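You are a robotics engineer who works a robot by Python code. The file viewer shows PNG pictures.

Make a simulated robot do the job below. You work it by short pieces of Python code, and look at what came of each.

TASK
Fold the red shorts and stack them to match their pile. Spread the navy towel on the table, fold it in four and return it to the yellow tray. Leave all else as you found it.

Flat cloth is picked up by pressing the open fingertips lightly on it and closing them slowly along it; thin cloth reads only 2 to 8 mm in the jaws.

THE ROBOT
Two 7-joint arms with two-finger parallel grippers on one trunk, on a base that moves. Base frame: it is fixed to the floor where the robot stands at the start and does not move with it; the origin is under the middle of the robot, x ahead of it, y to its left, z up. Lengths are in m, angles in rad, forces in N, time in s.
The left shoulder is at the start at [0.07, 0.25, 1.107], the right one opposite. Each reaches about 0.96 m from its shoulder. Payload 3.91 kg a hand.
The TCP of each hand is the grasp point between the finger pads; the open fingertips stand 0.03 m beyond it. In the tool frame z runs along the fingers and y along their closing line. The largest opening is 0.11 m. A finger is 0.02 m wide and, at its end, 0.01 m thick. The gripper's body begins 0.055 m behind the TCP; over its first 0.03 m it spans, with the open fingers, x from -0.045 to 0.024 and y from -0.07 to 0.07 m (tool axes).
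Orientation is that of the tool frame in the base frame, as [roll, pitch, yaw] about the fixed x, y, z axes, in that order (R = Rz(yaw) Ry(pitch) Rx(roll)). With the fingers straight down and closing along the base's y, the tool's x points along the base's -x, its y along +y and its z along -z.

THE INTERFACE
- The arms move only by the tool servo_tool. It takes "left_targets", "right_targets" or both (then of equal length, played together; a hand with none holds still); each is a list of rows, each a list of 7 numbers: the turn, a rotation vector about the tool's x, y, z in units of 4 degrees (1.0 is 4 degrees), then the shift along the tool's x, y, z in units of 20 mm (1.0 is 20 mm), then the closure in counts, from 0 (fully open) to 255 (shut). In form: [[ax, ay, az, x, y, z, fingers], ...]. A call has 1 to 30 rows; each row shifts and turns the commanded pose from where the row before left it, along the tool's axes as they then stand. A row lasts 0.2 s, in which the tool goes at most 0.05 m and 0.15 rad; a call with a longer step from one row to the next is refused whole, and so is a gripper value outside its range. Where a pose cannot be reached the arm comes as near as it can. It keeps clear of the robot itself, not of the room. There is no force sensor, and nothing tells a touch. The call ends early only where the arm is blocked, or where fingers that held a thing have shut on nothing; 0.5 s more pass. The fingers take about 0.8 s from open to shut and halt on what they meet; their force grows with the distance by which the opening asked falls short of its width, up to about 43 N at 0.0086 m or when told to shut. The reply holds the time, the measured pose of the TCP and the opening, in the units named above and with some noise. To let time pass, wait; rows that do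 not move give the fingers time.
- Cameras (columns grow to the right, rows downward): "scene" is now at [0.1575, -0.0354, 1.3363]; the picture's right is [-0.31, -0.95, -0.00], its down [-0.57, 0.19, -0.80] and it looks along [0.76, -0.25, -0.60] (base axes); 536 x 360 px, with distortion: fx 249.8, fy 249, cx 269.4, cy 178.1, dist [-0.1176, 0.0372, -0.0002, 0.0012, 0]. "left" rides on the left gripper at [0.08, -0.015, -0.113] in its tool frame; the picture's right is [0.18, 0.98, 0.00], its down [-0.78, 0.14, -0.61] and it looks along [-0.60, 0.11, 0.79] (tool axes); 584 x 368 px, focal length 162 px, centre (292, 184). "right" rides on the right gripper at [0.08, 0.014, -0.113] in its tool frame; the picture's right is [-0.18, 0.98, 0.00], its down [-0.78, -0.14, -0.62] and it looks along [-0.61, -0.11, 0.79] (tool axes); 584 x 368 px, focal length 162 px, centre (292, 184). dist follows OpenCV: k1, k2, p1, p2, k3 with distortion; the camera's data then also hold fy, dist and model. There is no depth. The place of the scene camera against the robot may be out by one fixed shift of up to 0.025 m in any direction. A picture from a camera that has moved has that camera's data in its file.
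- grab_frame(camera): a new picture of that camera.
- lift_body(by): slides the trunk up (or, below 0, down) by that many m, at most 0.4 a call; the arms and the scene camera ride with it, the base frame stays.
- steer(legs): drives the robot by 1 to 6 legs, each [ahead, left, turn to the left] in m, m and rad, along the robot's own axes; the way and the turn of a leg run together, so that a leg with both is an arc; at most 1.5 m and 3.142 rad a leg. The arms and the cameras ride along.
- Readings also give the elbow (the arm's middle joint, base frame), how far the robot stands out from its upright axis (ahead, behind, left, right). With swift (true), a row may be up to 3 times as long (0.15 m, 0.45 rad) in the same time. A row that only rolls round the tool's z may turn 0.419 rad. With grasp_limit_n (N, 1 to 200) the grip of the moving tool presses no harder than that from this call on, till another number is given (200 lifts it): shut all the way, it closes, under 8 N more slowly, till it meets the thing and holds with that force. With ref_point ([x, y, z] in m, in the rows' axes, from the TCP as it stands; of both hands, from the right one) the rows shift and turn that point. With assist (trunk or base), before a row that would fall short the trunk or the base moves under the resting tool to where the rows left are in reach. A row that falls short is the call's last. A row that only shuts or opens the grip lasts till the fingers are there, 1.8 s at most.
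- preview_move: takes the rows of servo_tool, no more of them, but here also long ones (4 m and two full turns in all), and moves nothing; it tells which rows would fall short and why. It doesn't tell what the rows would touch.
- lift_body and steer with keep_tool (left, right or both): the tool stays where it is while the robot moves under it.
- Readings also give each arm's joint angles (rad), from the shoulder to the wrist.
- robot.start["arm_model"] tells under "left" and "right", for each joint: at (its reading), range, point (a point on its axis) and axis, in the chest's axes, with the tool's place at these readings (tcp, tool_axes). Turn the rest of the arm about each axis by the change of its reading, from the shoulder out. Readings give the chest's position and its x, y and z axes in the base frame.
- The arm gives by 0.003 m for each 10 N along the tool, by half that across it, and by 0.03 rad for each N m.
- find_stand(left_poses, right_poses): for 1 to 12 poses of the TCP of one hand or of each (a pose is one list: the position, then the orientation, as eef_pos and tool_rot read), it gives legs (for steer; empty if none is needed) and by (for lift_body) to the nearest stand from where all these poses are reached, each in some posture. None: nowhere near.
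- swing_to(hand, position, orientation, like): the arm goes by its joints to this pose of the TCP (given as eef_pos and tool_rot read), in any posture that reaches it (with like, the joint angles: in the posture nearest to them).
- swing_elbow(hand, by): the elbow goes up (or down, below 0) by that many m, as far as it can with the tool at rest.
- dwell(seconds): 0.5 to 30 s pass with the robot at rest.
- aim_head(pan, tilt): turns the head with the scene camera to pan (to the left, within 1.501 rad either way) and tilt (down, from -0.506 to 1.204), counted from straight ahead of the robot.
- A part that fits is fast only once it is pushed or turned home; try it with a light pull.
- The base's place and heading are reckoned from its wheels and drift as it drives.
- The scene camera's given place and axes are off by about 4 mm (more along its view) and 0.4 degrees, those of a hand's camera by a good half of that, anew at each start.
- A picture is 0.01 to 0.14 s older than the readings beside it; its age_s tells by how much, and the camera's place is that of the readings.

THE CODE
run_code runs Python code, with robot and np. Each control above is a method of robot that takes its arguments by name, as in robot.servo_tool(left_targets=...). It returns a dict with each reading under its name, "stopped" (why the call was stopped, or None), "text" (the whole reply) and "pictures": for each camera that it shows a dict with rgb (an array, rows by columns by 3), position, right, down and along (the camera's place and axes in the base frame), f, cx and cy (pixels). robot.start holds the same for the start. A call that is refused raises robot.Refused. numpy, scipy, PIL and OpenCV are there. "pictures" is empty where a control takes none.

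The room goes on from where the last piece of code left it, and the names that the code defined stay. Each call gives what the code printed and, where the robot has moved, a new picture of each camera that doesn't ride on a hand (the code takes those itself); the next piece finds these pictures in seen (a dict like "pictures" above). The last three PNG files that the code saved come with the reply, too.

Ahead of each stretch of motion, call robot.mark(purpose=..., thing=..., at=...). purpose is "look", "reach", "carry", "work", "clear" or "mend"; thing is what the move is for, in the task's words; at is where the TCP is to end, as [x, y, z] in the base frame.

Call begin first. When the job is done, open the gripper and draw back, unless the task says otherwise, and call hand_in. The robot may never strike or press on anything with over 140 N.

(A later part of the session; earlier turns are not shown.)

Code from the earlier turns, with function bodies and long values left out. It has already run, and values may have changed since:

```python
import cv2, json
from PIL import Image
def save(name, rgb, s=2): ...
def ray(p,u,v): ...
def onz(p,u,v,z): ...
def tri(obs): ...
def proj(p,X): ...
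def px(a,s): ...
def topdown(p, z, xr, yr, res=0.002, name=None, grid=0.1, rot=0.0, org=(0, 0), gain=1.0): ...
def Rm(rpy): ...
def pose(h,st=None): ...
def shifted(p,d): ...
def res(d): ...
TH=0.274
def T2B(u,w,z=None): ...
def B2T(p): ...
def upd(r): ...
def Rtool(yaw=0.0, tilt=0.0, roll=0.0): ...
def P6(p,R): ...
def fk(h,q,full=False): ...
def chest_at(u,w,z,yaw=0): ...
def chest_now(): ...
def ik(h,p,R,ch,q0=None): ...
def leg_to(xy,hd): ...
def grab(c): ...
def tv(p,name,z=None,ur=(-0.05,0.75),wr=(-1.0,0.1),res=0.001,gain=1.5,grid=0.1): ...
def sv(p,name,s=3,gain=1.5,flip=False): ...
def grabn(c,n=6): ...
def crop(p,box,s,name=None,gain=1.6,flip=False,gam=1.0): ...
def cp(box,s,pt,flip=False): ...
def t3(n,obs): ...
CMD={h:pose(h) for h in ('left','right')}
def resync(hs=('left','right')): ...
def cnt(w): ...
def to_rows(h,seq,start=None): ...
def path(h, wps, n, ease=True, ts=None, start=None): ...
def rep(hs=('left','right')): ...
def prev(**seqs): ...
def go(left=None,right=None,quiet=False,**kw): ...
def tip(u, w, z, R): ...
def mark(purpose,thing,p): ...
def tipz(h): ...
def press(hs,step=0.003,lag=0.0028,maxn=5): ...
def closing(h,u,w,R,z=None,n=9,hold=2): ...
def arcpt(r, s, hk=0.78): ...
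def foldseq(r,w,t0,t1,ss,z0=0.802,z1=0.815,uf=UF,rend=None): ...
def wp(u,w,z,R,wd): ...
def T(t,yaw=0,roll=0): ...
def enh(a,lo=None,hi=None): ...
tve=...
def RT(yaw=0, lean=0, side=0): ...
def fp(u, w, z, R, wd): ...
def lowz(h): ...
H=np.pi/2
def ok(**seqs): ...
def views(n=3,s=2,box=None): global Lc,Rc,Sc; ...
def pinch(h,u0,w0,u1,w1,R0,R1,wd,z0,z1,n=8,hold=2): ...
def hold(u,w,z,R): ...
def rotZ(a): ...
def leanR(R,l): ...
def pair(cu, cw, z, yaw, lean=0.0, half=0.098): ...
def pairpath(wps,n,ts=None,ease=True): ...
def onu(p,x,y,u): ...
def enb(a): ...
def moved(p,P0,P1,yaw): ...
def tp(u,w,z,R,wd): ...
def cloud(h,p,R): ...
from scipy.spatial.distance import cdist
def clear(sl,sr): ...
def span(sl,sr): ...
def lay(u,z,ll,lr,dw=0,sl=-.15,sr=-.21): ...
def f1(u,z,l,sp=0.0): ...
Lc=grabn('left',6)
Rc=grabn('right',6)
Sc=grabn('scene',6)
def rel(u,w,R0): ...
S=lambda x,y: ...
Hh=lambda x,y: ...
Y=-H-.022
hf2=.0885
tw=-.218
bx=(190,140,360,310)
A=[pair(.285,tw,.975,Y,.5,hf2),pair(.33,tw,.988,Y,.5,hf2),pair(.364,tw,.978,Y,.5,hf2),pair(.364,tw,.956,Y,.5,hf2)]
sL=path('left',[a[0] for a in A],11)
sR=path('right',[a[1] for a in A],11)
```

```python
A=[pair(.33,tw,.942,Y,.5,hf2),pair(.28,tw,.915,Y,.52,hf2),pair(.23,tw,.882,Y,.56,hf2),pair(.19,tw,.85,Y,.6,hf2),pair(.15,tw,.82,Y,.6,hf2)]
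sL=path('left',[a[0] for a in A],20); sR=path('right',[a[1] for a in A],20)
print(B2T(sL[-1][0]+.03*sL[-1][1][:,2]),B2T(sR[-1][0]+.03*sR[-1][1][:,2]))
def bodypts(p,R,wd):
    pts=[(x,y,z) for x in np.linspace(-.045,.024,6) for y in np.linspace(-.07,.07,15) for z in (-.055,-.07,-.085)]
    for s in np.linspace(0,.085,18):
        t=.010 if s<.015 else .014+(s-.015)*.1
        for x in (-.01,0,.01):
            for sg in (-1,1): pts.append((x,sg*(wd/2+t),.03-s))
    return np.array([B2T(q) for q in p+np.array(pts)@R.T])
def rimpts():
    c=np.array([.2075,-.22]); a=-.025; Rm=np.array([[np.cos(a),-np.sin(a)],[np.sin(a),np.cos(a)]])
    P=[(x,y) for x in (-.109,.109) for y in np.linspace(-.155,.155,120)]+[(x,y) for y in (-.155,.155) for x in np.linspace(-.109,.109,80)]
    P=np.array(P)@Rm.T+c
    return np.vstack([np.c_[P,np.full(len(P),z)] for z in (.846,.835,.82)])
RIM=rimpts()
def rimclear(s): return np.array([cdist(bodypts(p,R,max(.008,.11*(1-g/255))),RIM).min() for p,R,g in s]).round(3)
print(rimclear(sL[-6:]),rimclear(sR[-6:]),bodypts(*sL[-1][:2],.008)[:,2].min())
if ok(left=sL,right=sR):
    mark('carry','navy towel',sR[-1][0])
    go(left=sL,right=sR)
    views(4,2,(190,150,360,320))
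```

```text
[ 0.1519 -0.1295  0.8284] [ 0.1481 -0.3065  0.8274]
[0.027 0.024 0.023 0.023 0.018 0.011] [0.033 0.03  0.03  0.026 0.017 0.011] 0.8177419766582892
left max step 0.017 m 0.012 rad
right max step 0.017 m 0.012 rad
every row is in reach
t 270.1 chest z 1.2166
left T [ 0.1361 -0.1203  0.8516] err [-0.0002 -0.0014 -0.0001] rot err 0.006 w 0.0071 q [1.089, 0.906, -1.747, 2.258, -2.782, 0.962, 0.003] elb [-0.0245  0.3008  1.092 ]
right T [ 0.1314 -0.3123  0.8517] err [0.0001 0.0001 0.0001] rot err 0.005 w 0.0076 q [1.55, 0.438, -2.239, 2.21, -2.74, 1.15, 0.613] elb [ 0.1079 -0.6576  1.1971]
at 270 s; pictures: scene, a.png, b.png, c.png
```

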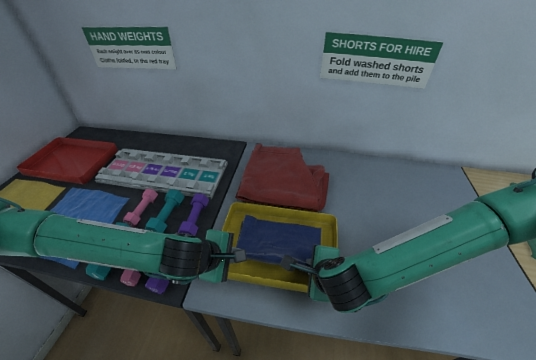

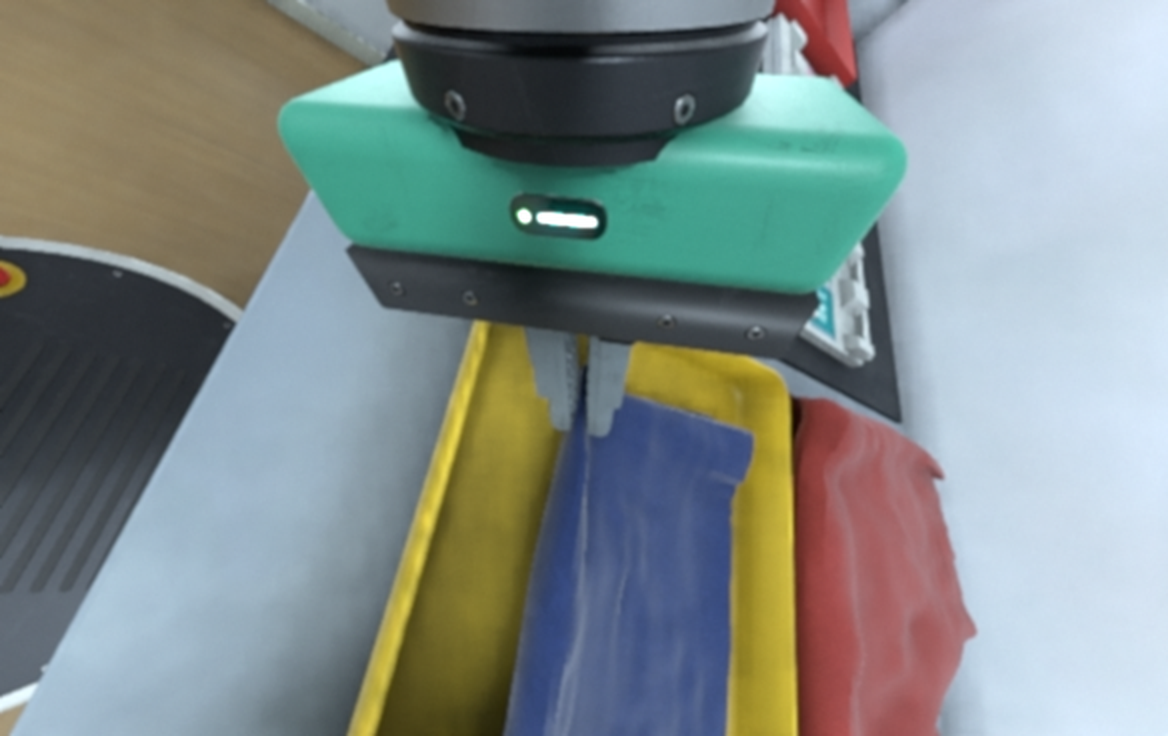

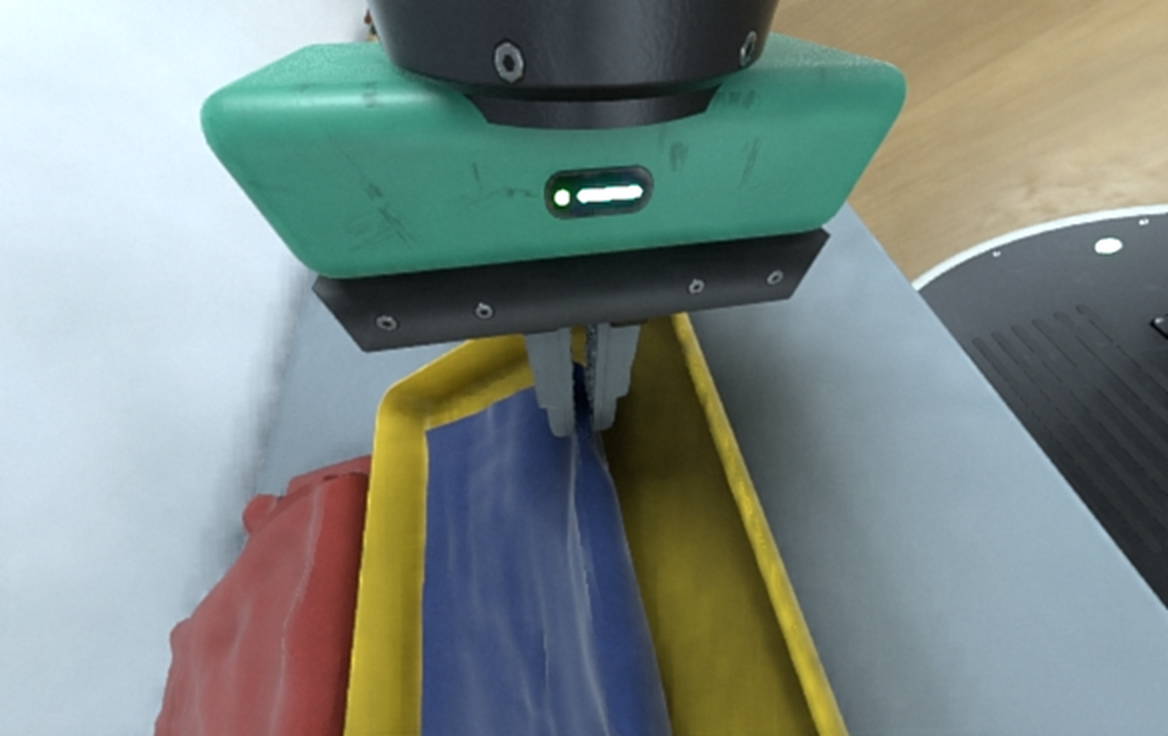

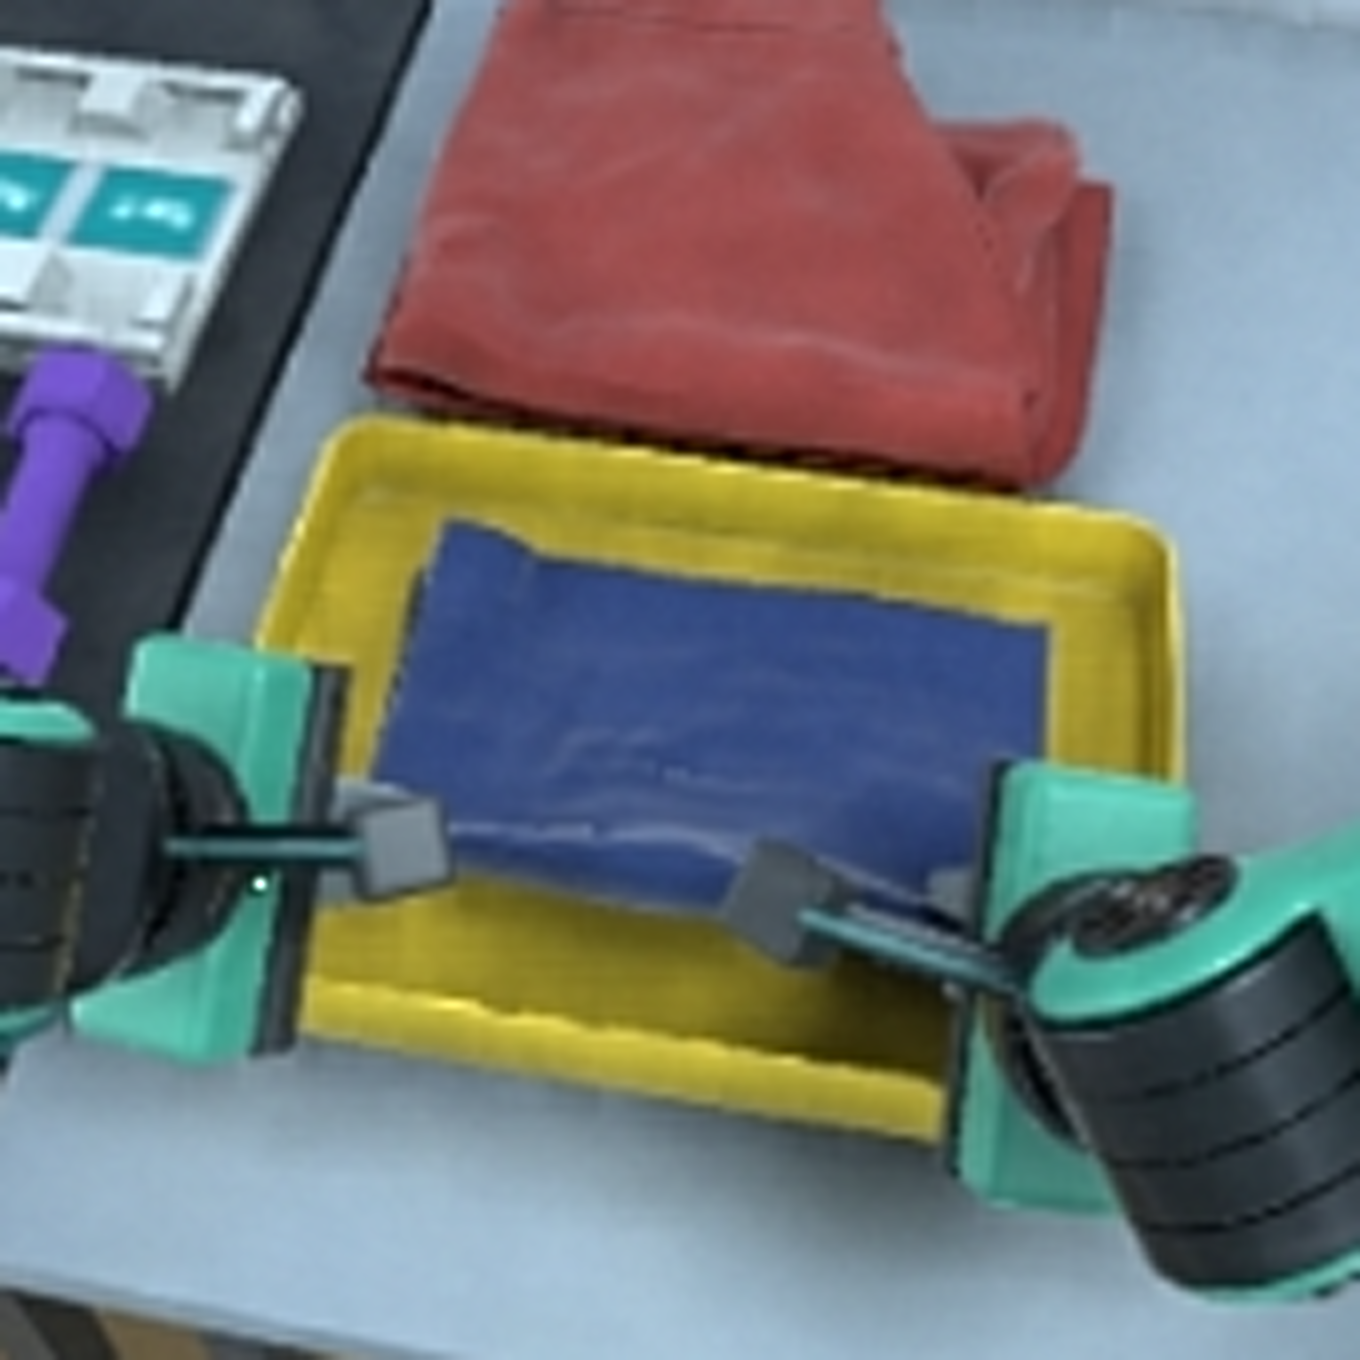

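```python
def relseq(h,out):
    p,R=CMD[h]; eu=np.array([np.cos(TH),np.sin(TH),0]); ew=np.array([-np.sin(TH),np.cos(TH),0])
    n=R[:,1]*np.sign(R[:,1]@eu)
    s=[(p+n*(w-.007)/2*k,R,cnt(w)) for w,k in ((.012,1),(.022,1),(.032,.9),(.034,.85))]
    p1=s[-1][0]; R2=leanR(R,-.3)
    s+=path(h,[(p1-.045*R[:,2],R,cnt(.036)),(p1-.045*R[:,2]+[0,0,.045]+out*.012*ew,leanR(R,-.12),cnt(.05)),(p1-.045*R[:,2]+[0,0,.10]+out*.04*ew+.01*eu,R2,cnt(.07))],13,start=s[-1])
    return s
sL=relseq('left',1); sR=relseq('right',-1)
print(rimclear(sL),rimclear(sR),clear(sL,sR))
if ok(left=sL,right=sR) and min(rimclear(sL).min(),rimclear(sR).min())>.005:
    mark('clear','navy towel',sR[-1][0])
    go(left=sL,right=sR)
    views(4,2,(190,130,360,300))
```

```text
[0.011 0.011 0.01  0.009 0.008 0.007 0.008 0.011 0.018 0.028 0.042 0.056 0.068 0.08  0.09  0.098 0.104] [0.011 0.011 0.01  0.009 0.008 0.008 0.008 0.012 0.019 0.03  0.043 0.057 0.07  0.081 0.091 0.099 0.105] [0.046 0.046 0.046 0.046 0.049 0.054 0.06  0.067 0.074 0.082 0.09  0.1   0.111 0.122 0.133 0.143 0.15 ]
left max step 0.016 m 0.042 rad
right max step 0.016 m 0.042 rad
every row is in reach
t 274.9 chest z 1.2156
left T [ 0.1322 -0.0641  0.9936] err [-0.0001 -0.0007  0.0004] rot err 0.001 w 0.0711 q [1.478, 1.101, -1.635, 2.34, -1.873, 1.065, -0.346] elb [-0.0574  0.3464  1.196 ]
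right T [ 0.1257 -0.3629  0.9936] err [-0.0001 -0.0013 -0.0008] rot err 0.005 w 0.0708 q [1.983, 0.654, -2.164, 2.327, -1.93, 0.937, 0.187] elb [ 0.0435 -0.732   1.337 ]
at 275 s; pictures: scene, a.png, b.png, c.png
```

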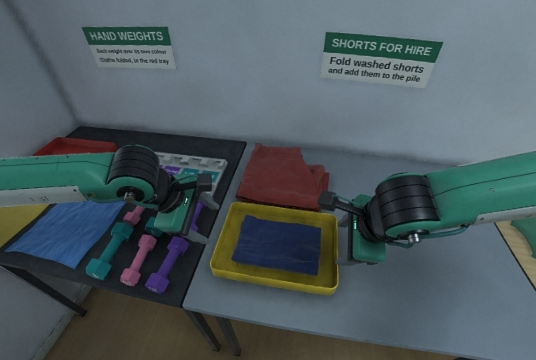

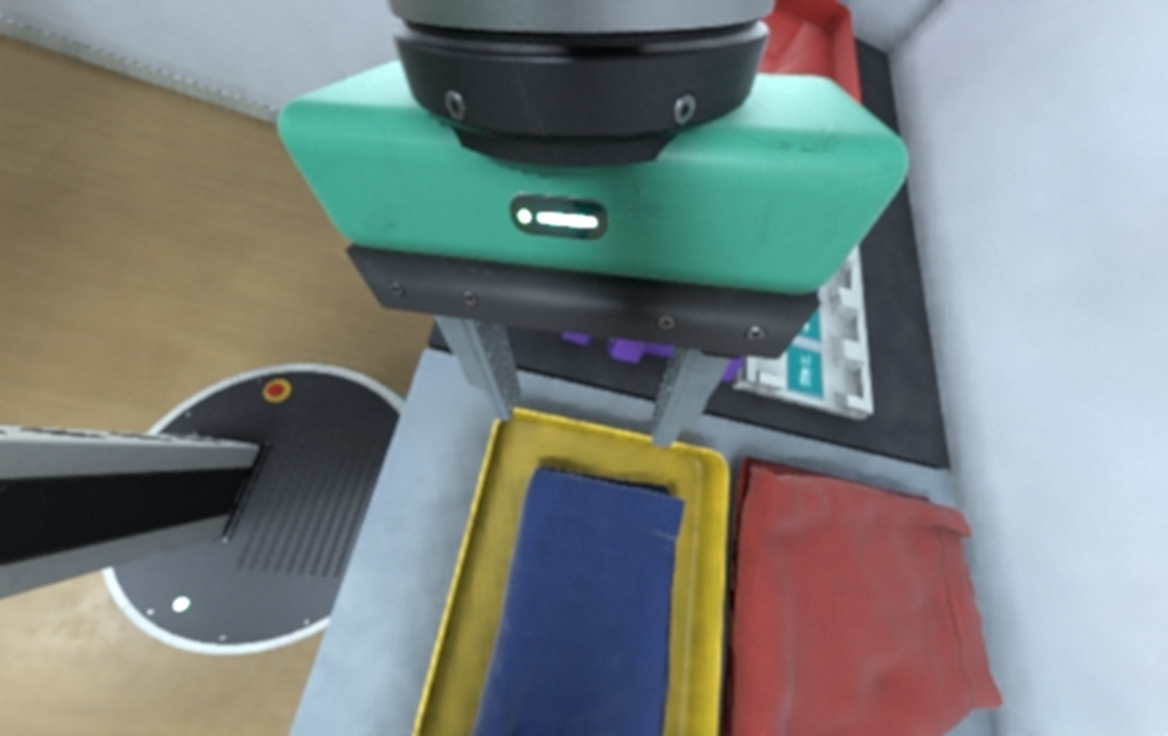

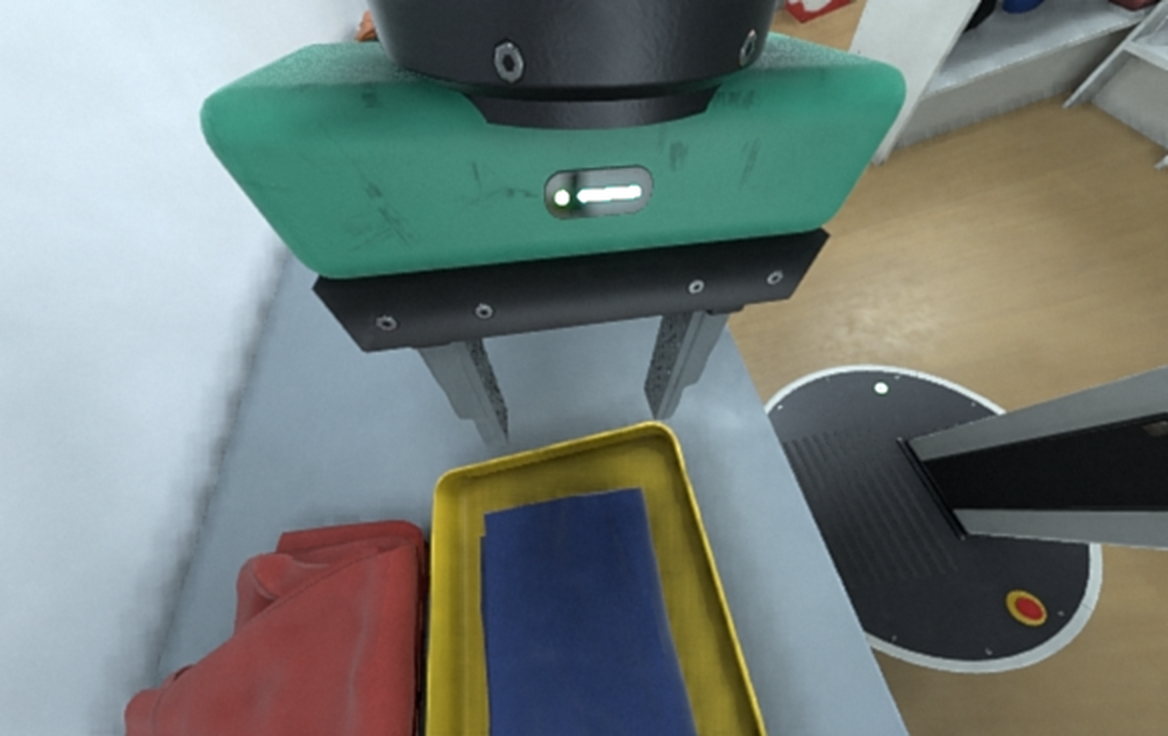

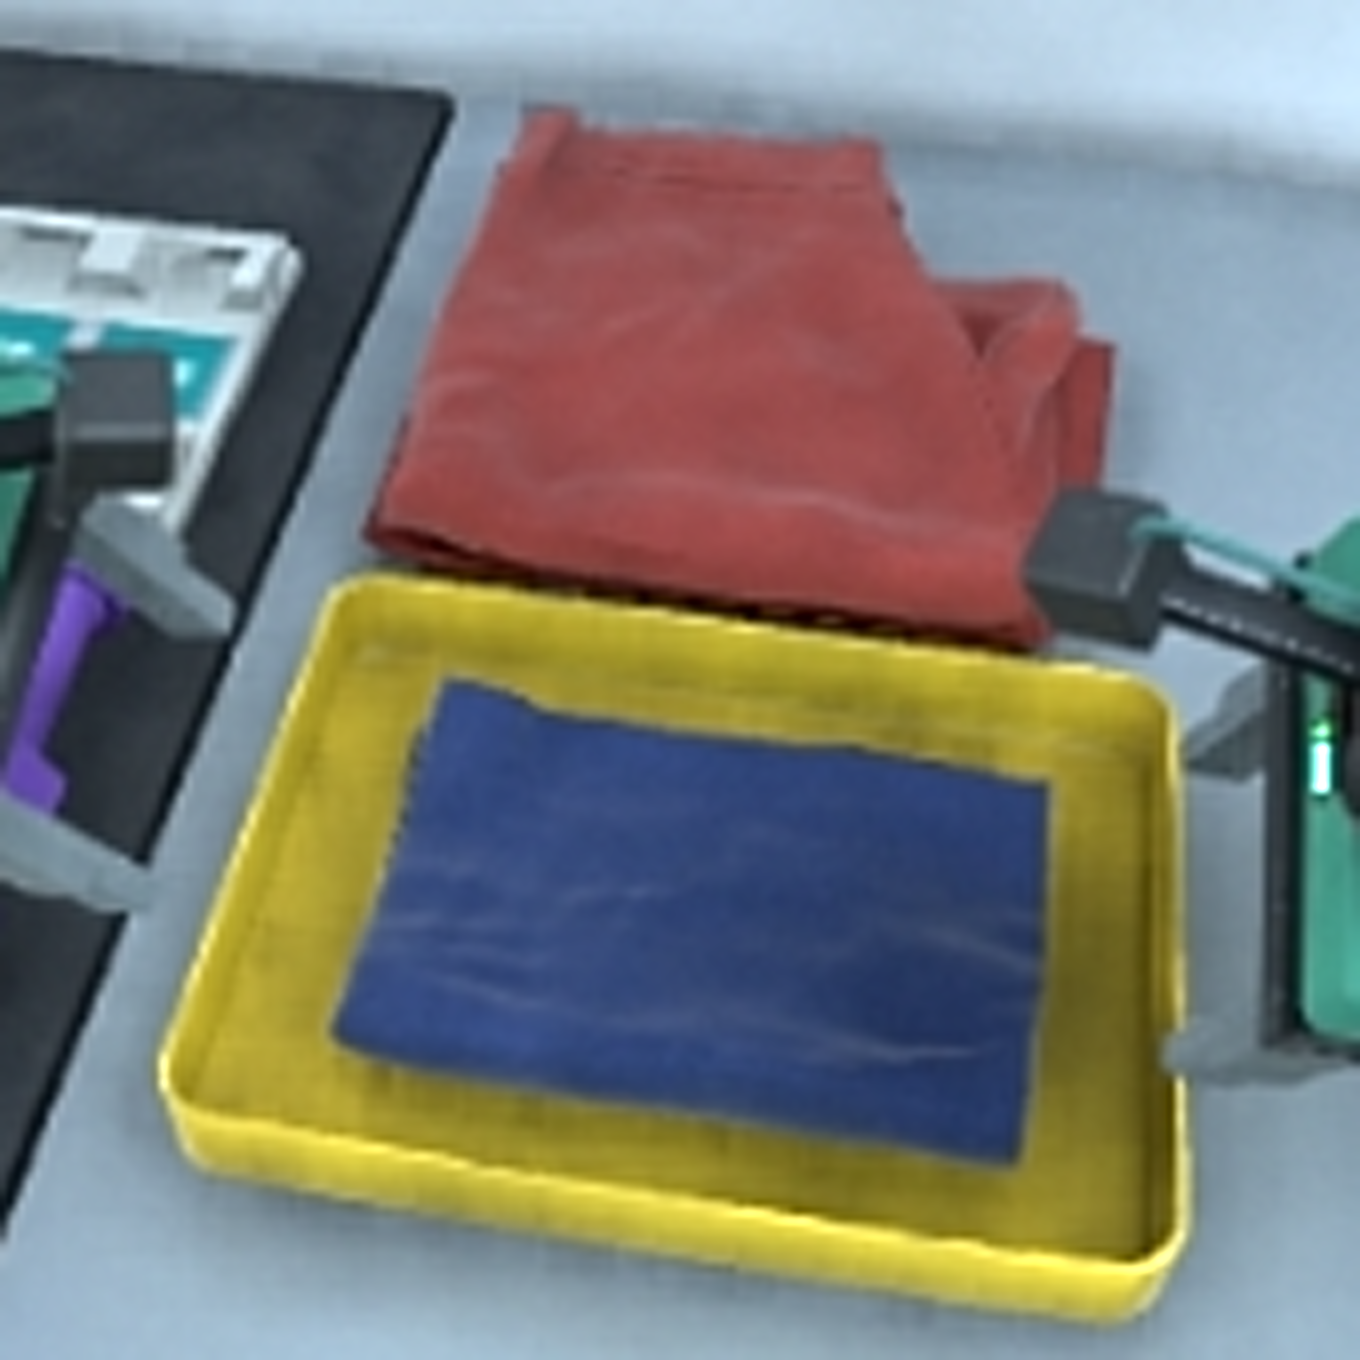

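```python
Lc=grabn('left',8);Rc=grabn('right',8);Sc=grabn('scene',8)
bx=(190,130,360,300)
t3('towel near-left',[(Sc,*cp(bx,8,(333,1035))),(Lc,*Hh(536,470))])
t3('towel far-left',[(Sc,*cp(bx,8,(446,681))),(Lc,*Hh(684,499))])
t3('towel near-right',[(Sc,*cp(bx,8,(1020,1165))),(Rc,*Hh(641,489))])
t3('towel far-right',[(Sc,*cp(bx,8,(1050,783))),(Rc,*Hh(484,514))])
tve(Sc,'c.png',0.85,(0.05,0.70),(-0.45,0.03),0.0006,0.05,1.7)
a=crop(Lc,(70,0,330,160),5,None,1.7,True); b=crop(Rc,(250,0,540,160),5,None,1.7,True)
Image.fromarray(a).save('a.png'); Image.fromarray(b).save('b.png')
```

```text
towel near-left [ 0.1356 -0.1087  0.837 ] [0.0007, 0.0007]
towel far-left [ 0.2732 -0.1156  0.8443] [0.0033, 0.0033]
towel near-right [ 0.1274 -0.3266  0.8279] [0.0014, 0.0014]
towel far-right [ 0.2669 -0.3348  0.8381] [0.0004, 0.0004]
at 275 s; pictures: c.png, a.png, b.png
```

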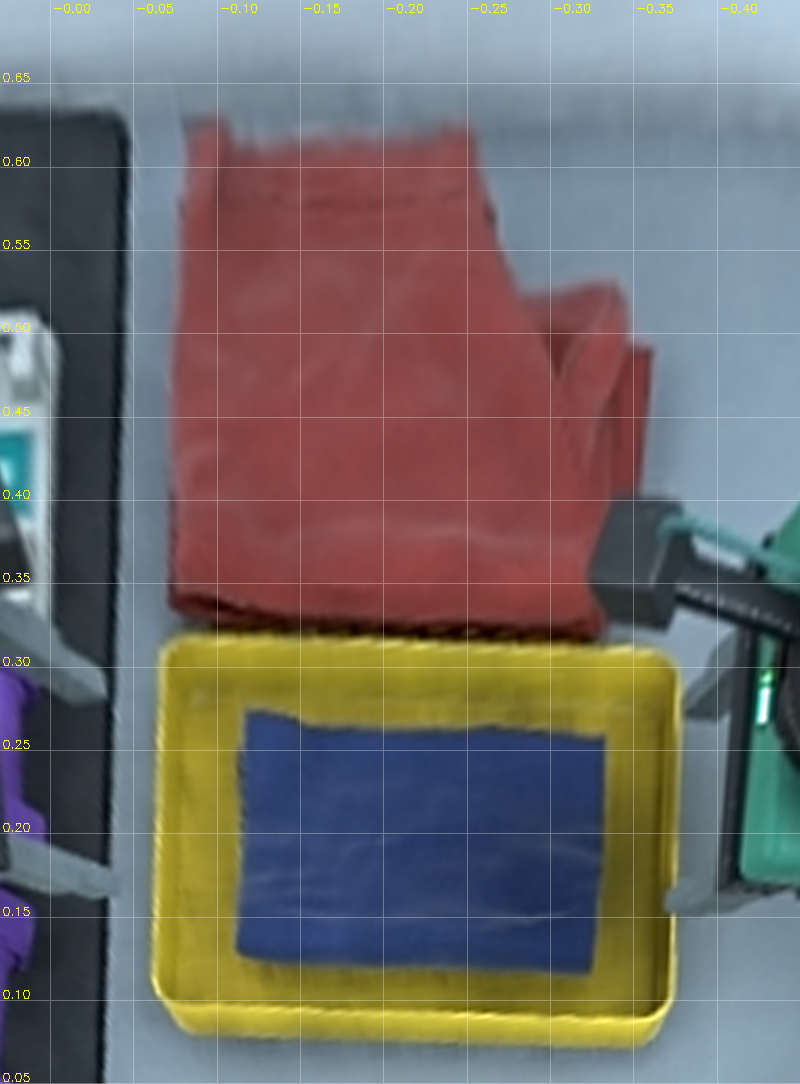

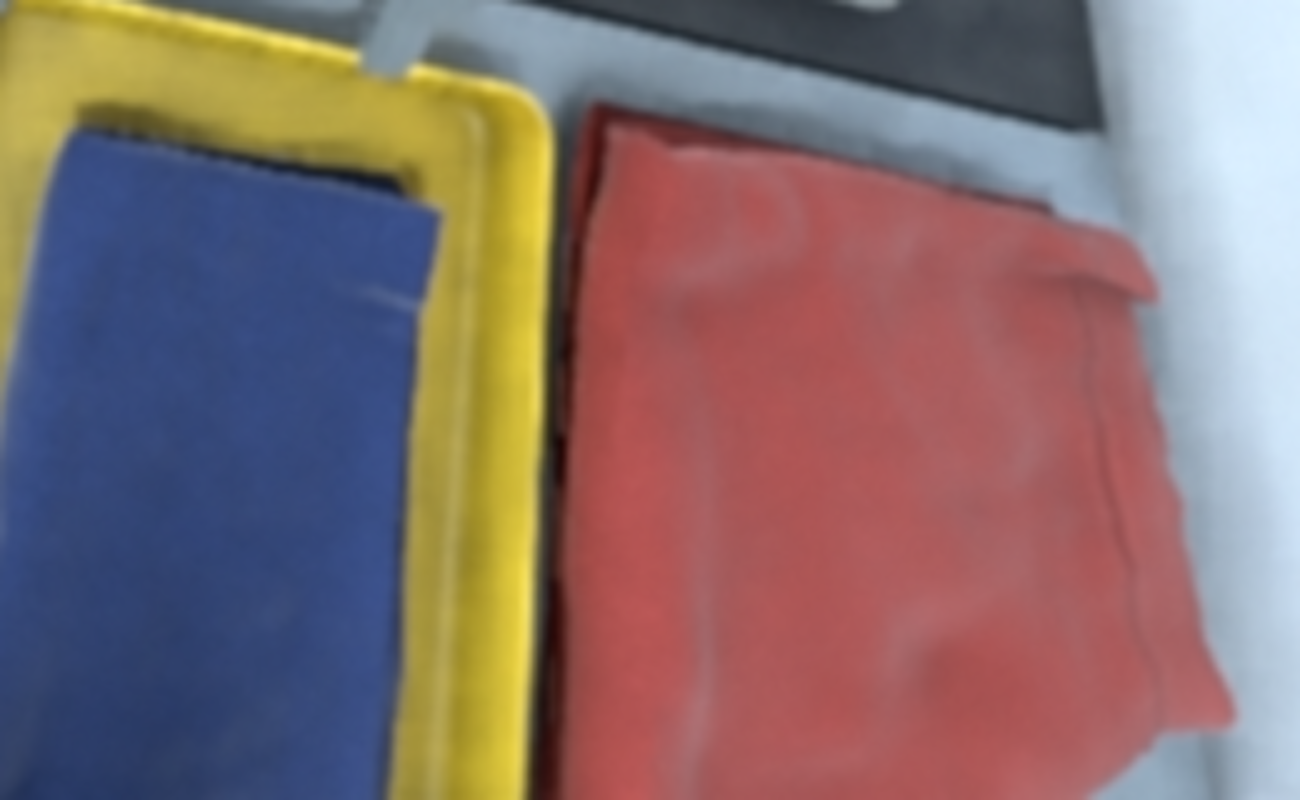

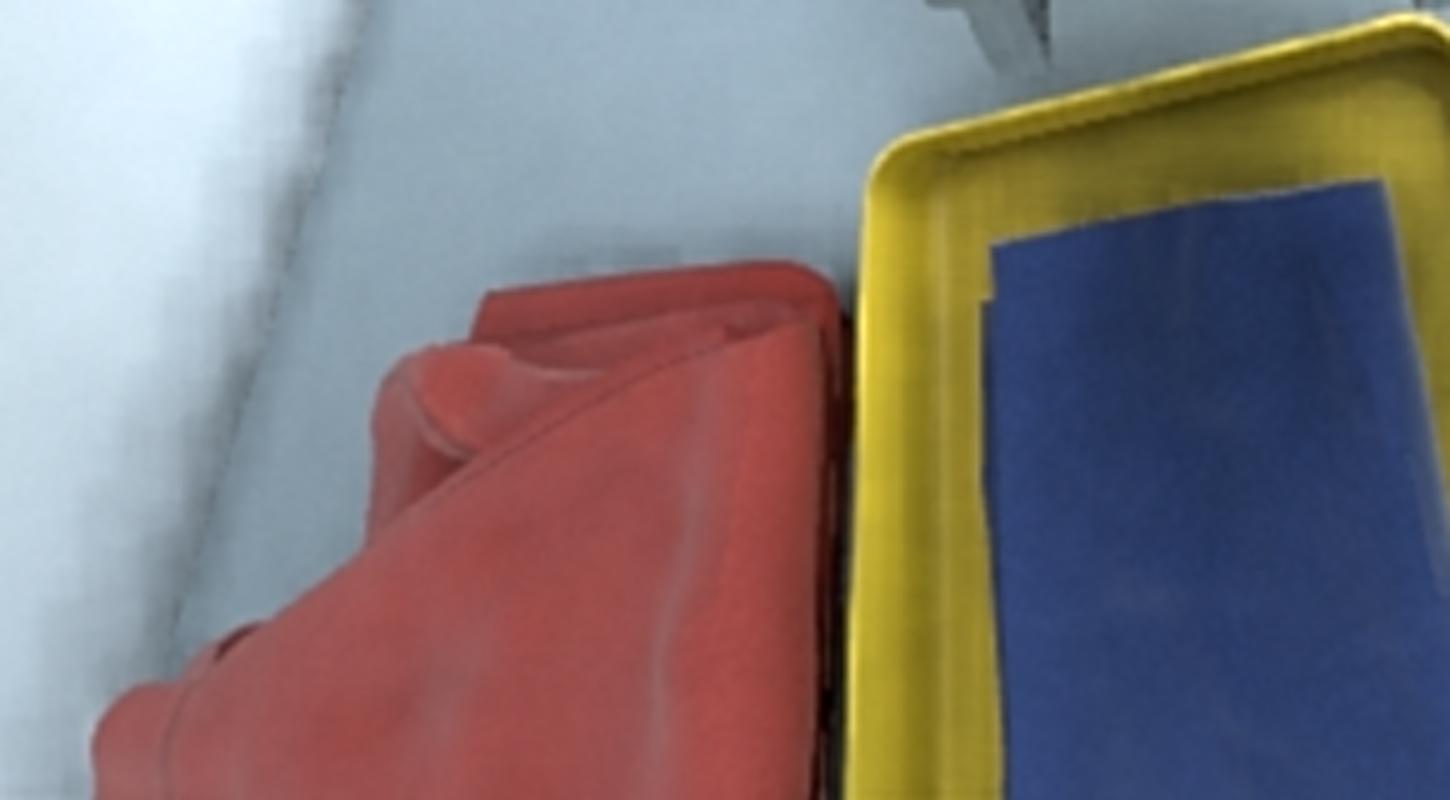

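```python
bl=(70,0,330,160); br=(250,0,540,160)
t3('bottom far-left',[(Sc,*cp(bx,8,(418,735))),(Lc,*cp(bl,5,(398,178),True))])
t3('top far-left',[(Sc,*cp(bx,8,(446,681))),(Lc,*cp(bl,5,(442,210),True))])
t3('pile near-left',[(Sc,*cp(bx,8,(364,537))),(Lc,*cp(bl,5,(594,103),True))])
t3('pile right corner',[(Sc,*cp(bx,8,(1116,345))),(Rc,*cp(br,5,(486,294),True))])
crop(Sc,(222,205,332,285),12,'c.png',2.6,False,.8)
crop(Lc,(225,60,345,150),11,'a.png',2.4,True,.8)
crop(Rc,(245,50,365,140),11,'b.png',2.6,True,.8)
```

```text
bottom far-left [ 0.2631 -0.1071  0.8263] [0.0013, 0.0013]
top far-left [ 0.273  -0.1159  0.8451] [0.0029, 0.0029]
pile near-left [ 0.3434 -0.0677  0.8371] [0.0036, 0.0036]
pile right corner [ 0.5357 -0.3692  0.8105] [0.0009, 0.0009]
at 275 s; pictures: c.png, a.png, b.png
```

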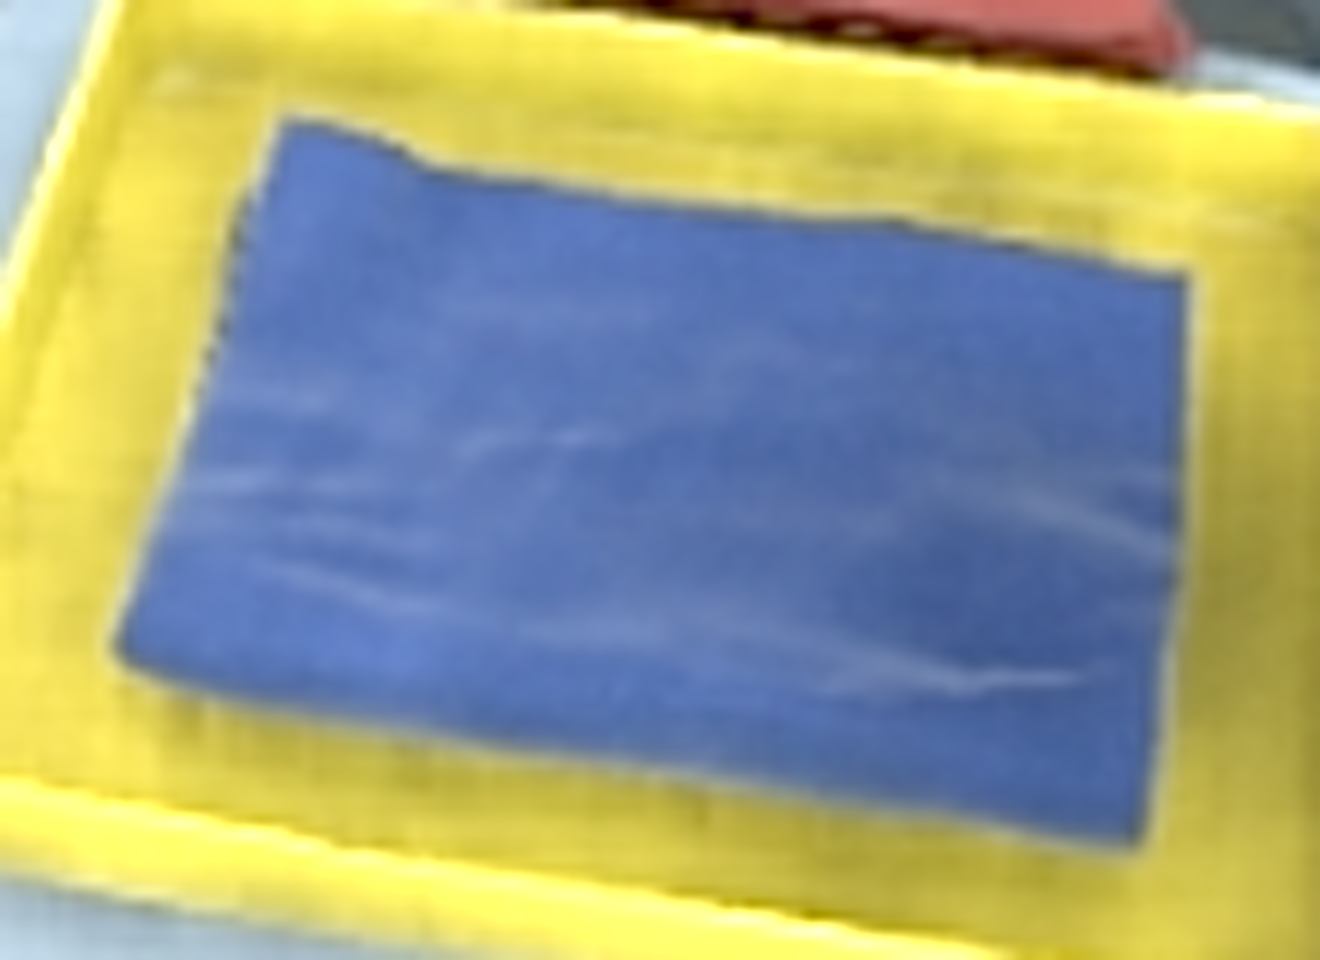

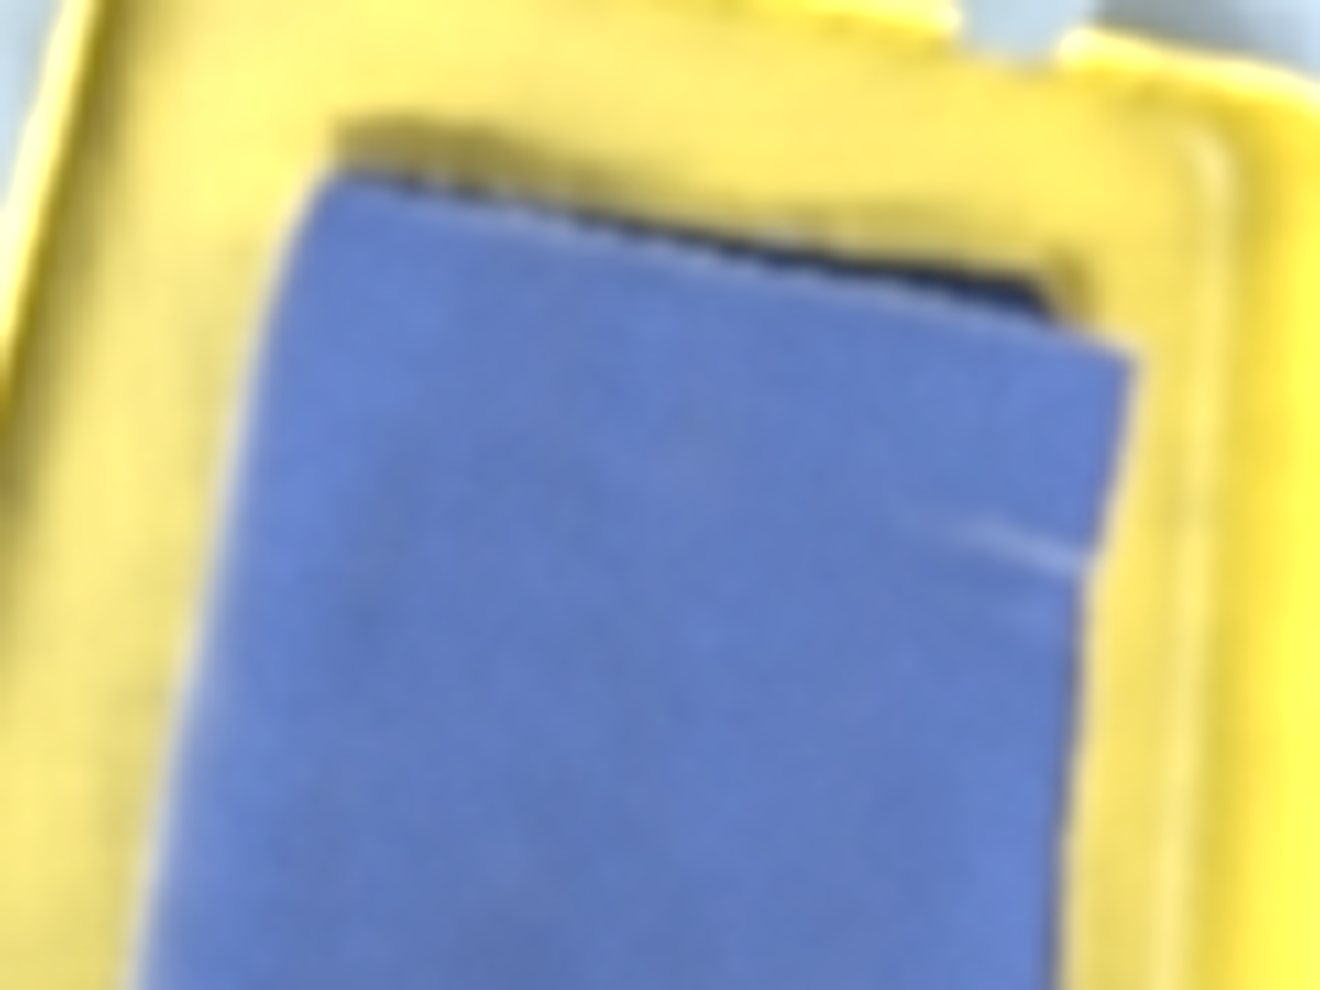

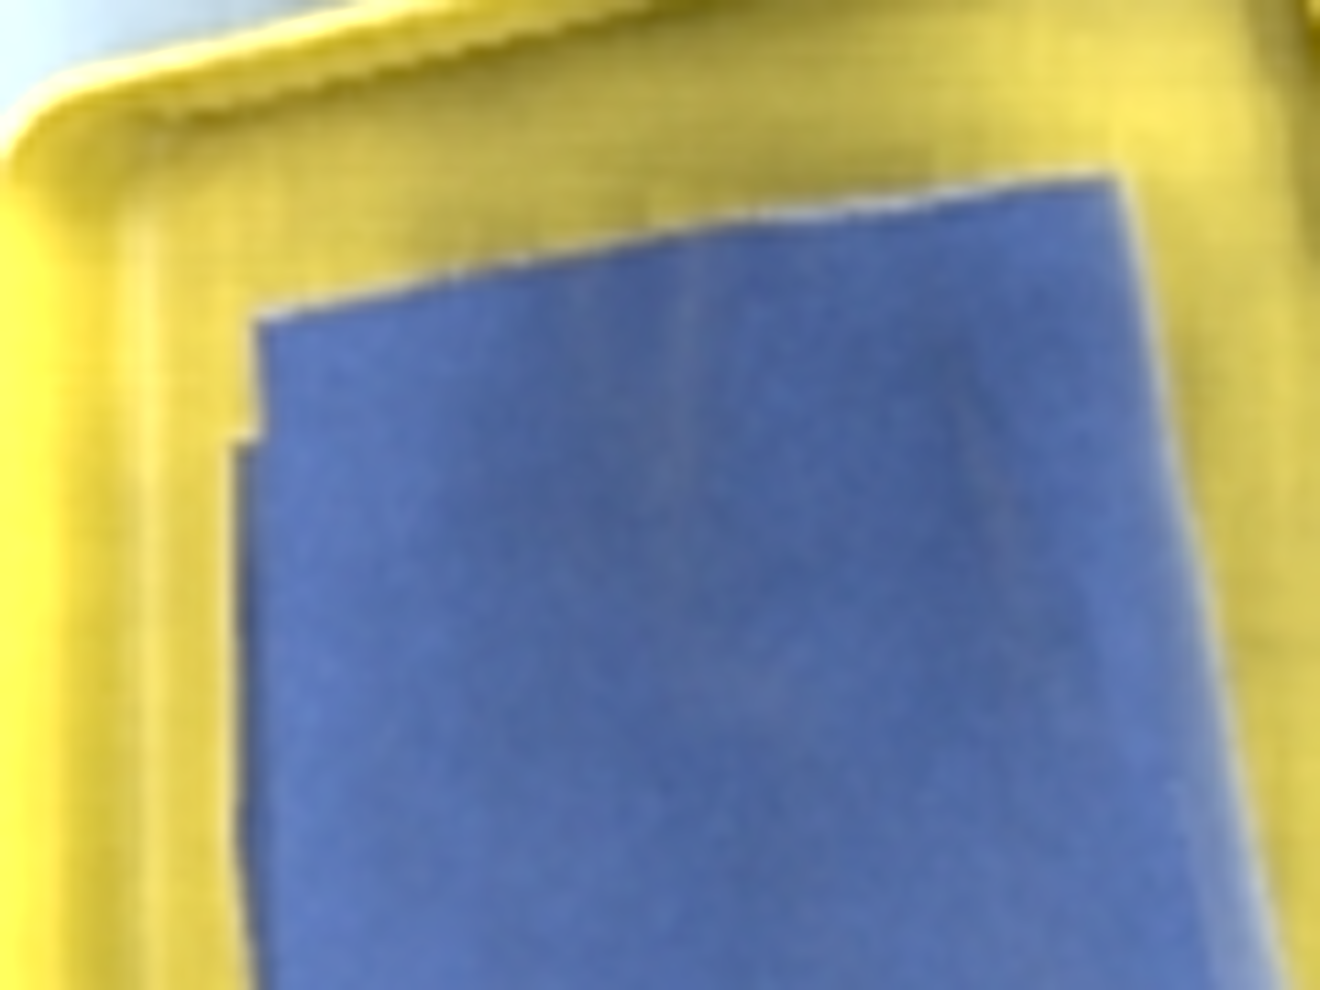

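```python
eu=np.array([np.cos(TH),np.sin(TH),0]); ew=np.array([-np.sin(TH),np.cos(TH),0])
sL=path('left',[(CMD['left'][0]+[0,0,.09]+.07*ew-.02*eu,leanR(CMD['left'][1],-.15),0)],7)
sR=path('right',[(CMD['right'][0]+[0,0,.09]-.09*ew-.02*eu,leanR(CMD['right'][1],-.15),0)],7)
if ok(left=sL,right=sR):
    mark('clear','navy towel',sR[-1][0])
    go(left=sL,right=sR)
Sc=grabn('scene',6); Lc=grabn('left',4); Rc=grabn('right',4)
sv(Sc,'c.png',2.5)
p0=robot.start['pictures']['scene']
Image.fromarray(cv2.resize(np.clip(np.asarray(p0['rgb'],float)*1.5,0,255).astype(np.uint8),None,fx=2.5,fy=2.5,interpolation=cv2.INTER_CUBIC)).save('a.png')
sv(Lc,'b.png',2,1.5,True)
```

```text
left max step 0.022 m 0.028 rad
right max step 0.024 m 0.028 rad
every row is in reach
t 276.8 chest z 1.215
left T [0.1119 0.0065 1.0829] err [-0.0003 -0.0002 -0.0003] rot err 0.004 w 0.11 q [1.665, 1.29, -1.529, 2.302, -1.391, 1.269, -0.606] elb [-0.1254  0.3781  1.228 ]
right T [ 0.1052 -0.453   1.0841] err [-0.0006 -0.0013 -0.0003] rot err 0.006 w 0.1098 q [2.238, 0.976, -2.149, 2.342, -1.398, 1.084, -0.316] elb [-0.0681 -0.8233  1.354 ]
at 277 s; pictures: scene, c.png, a.png, b.png
```

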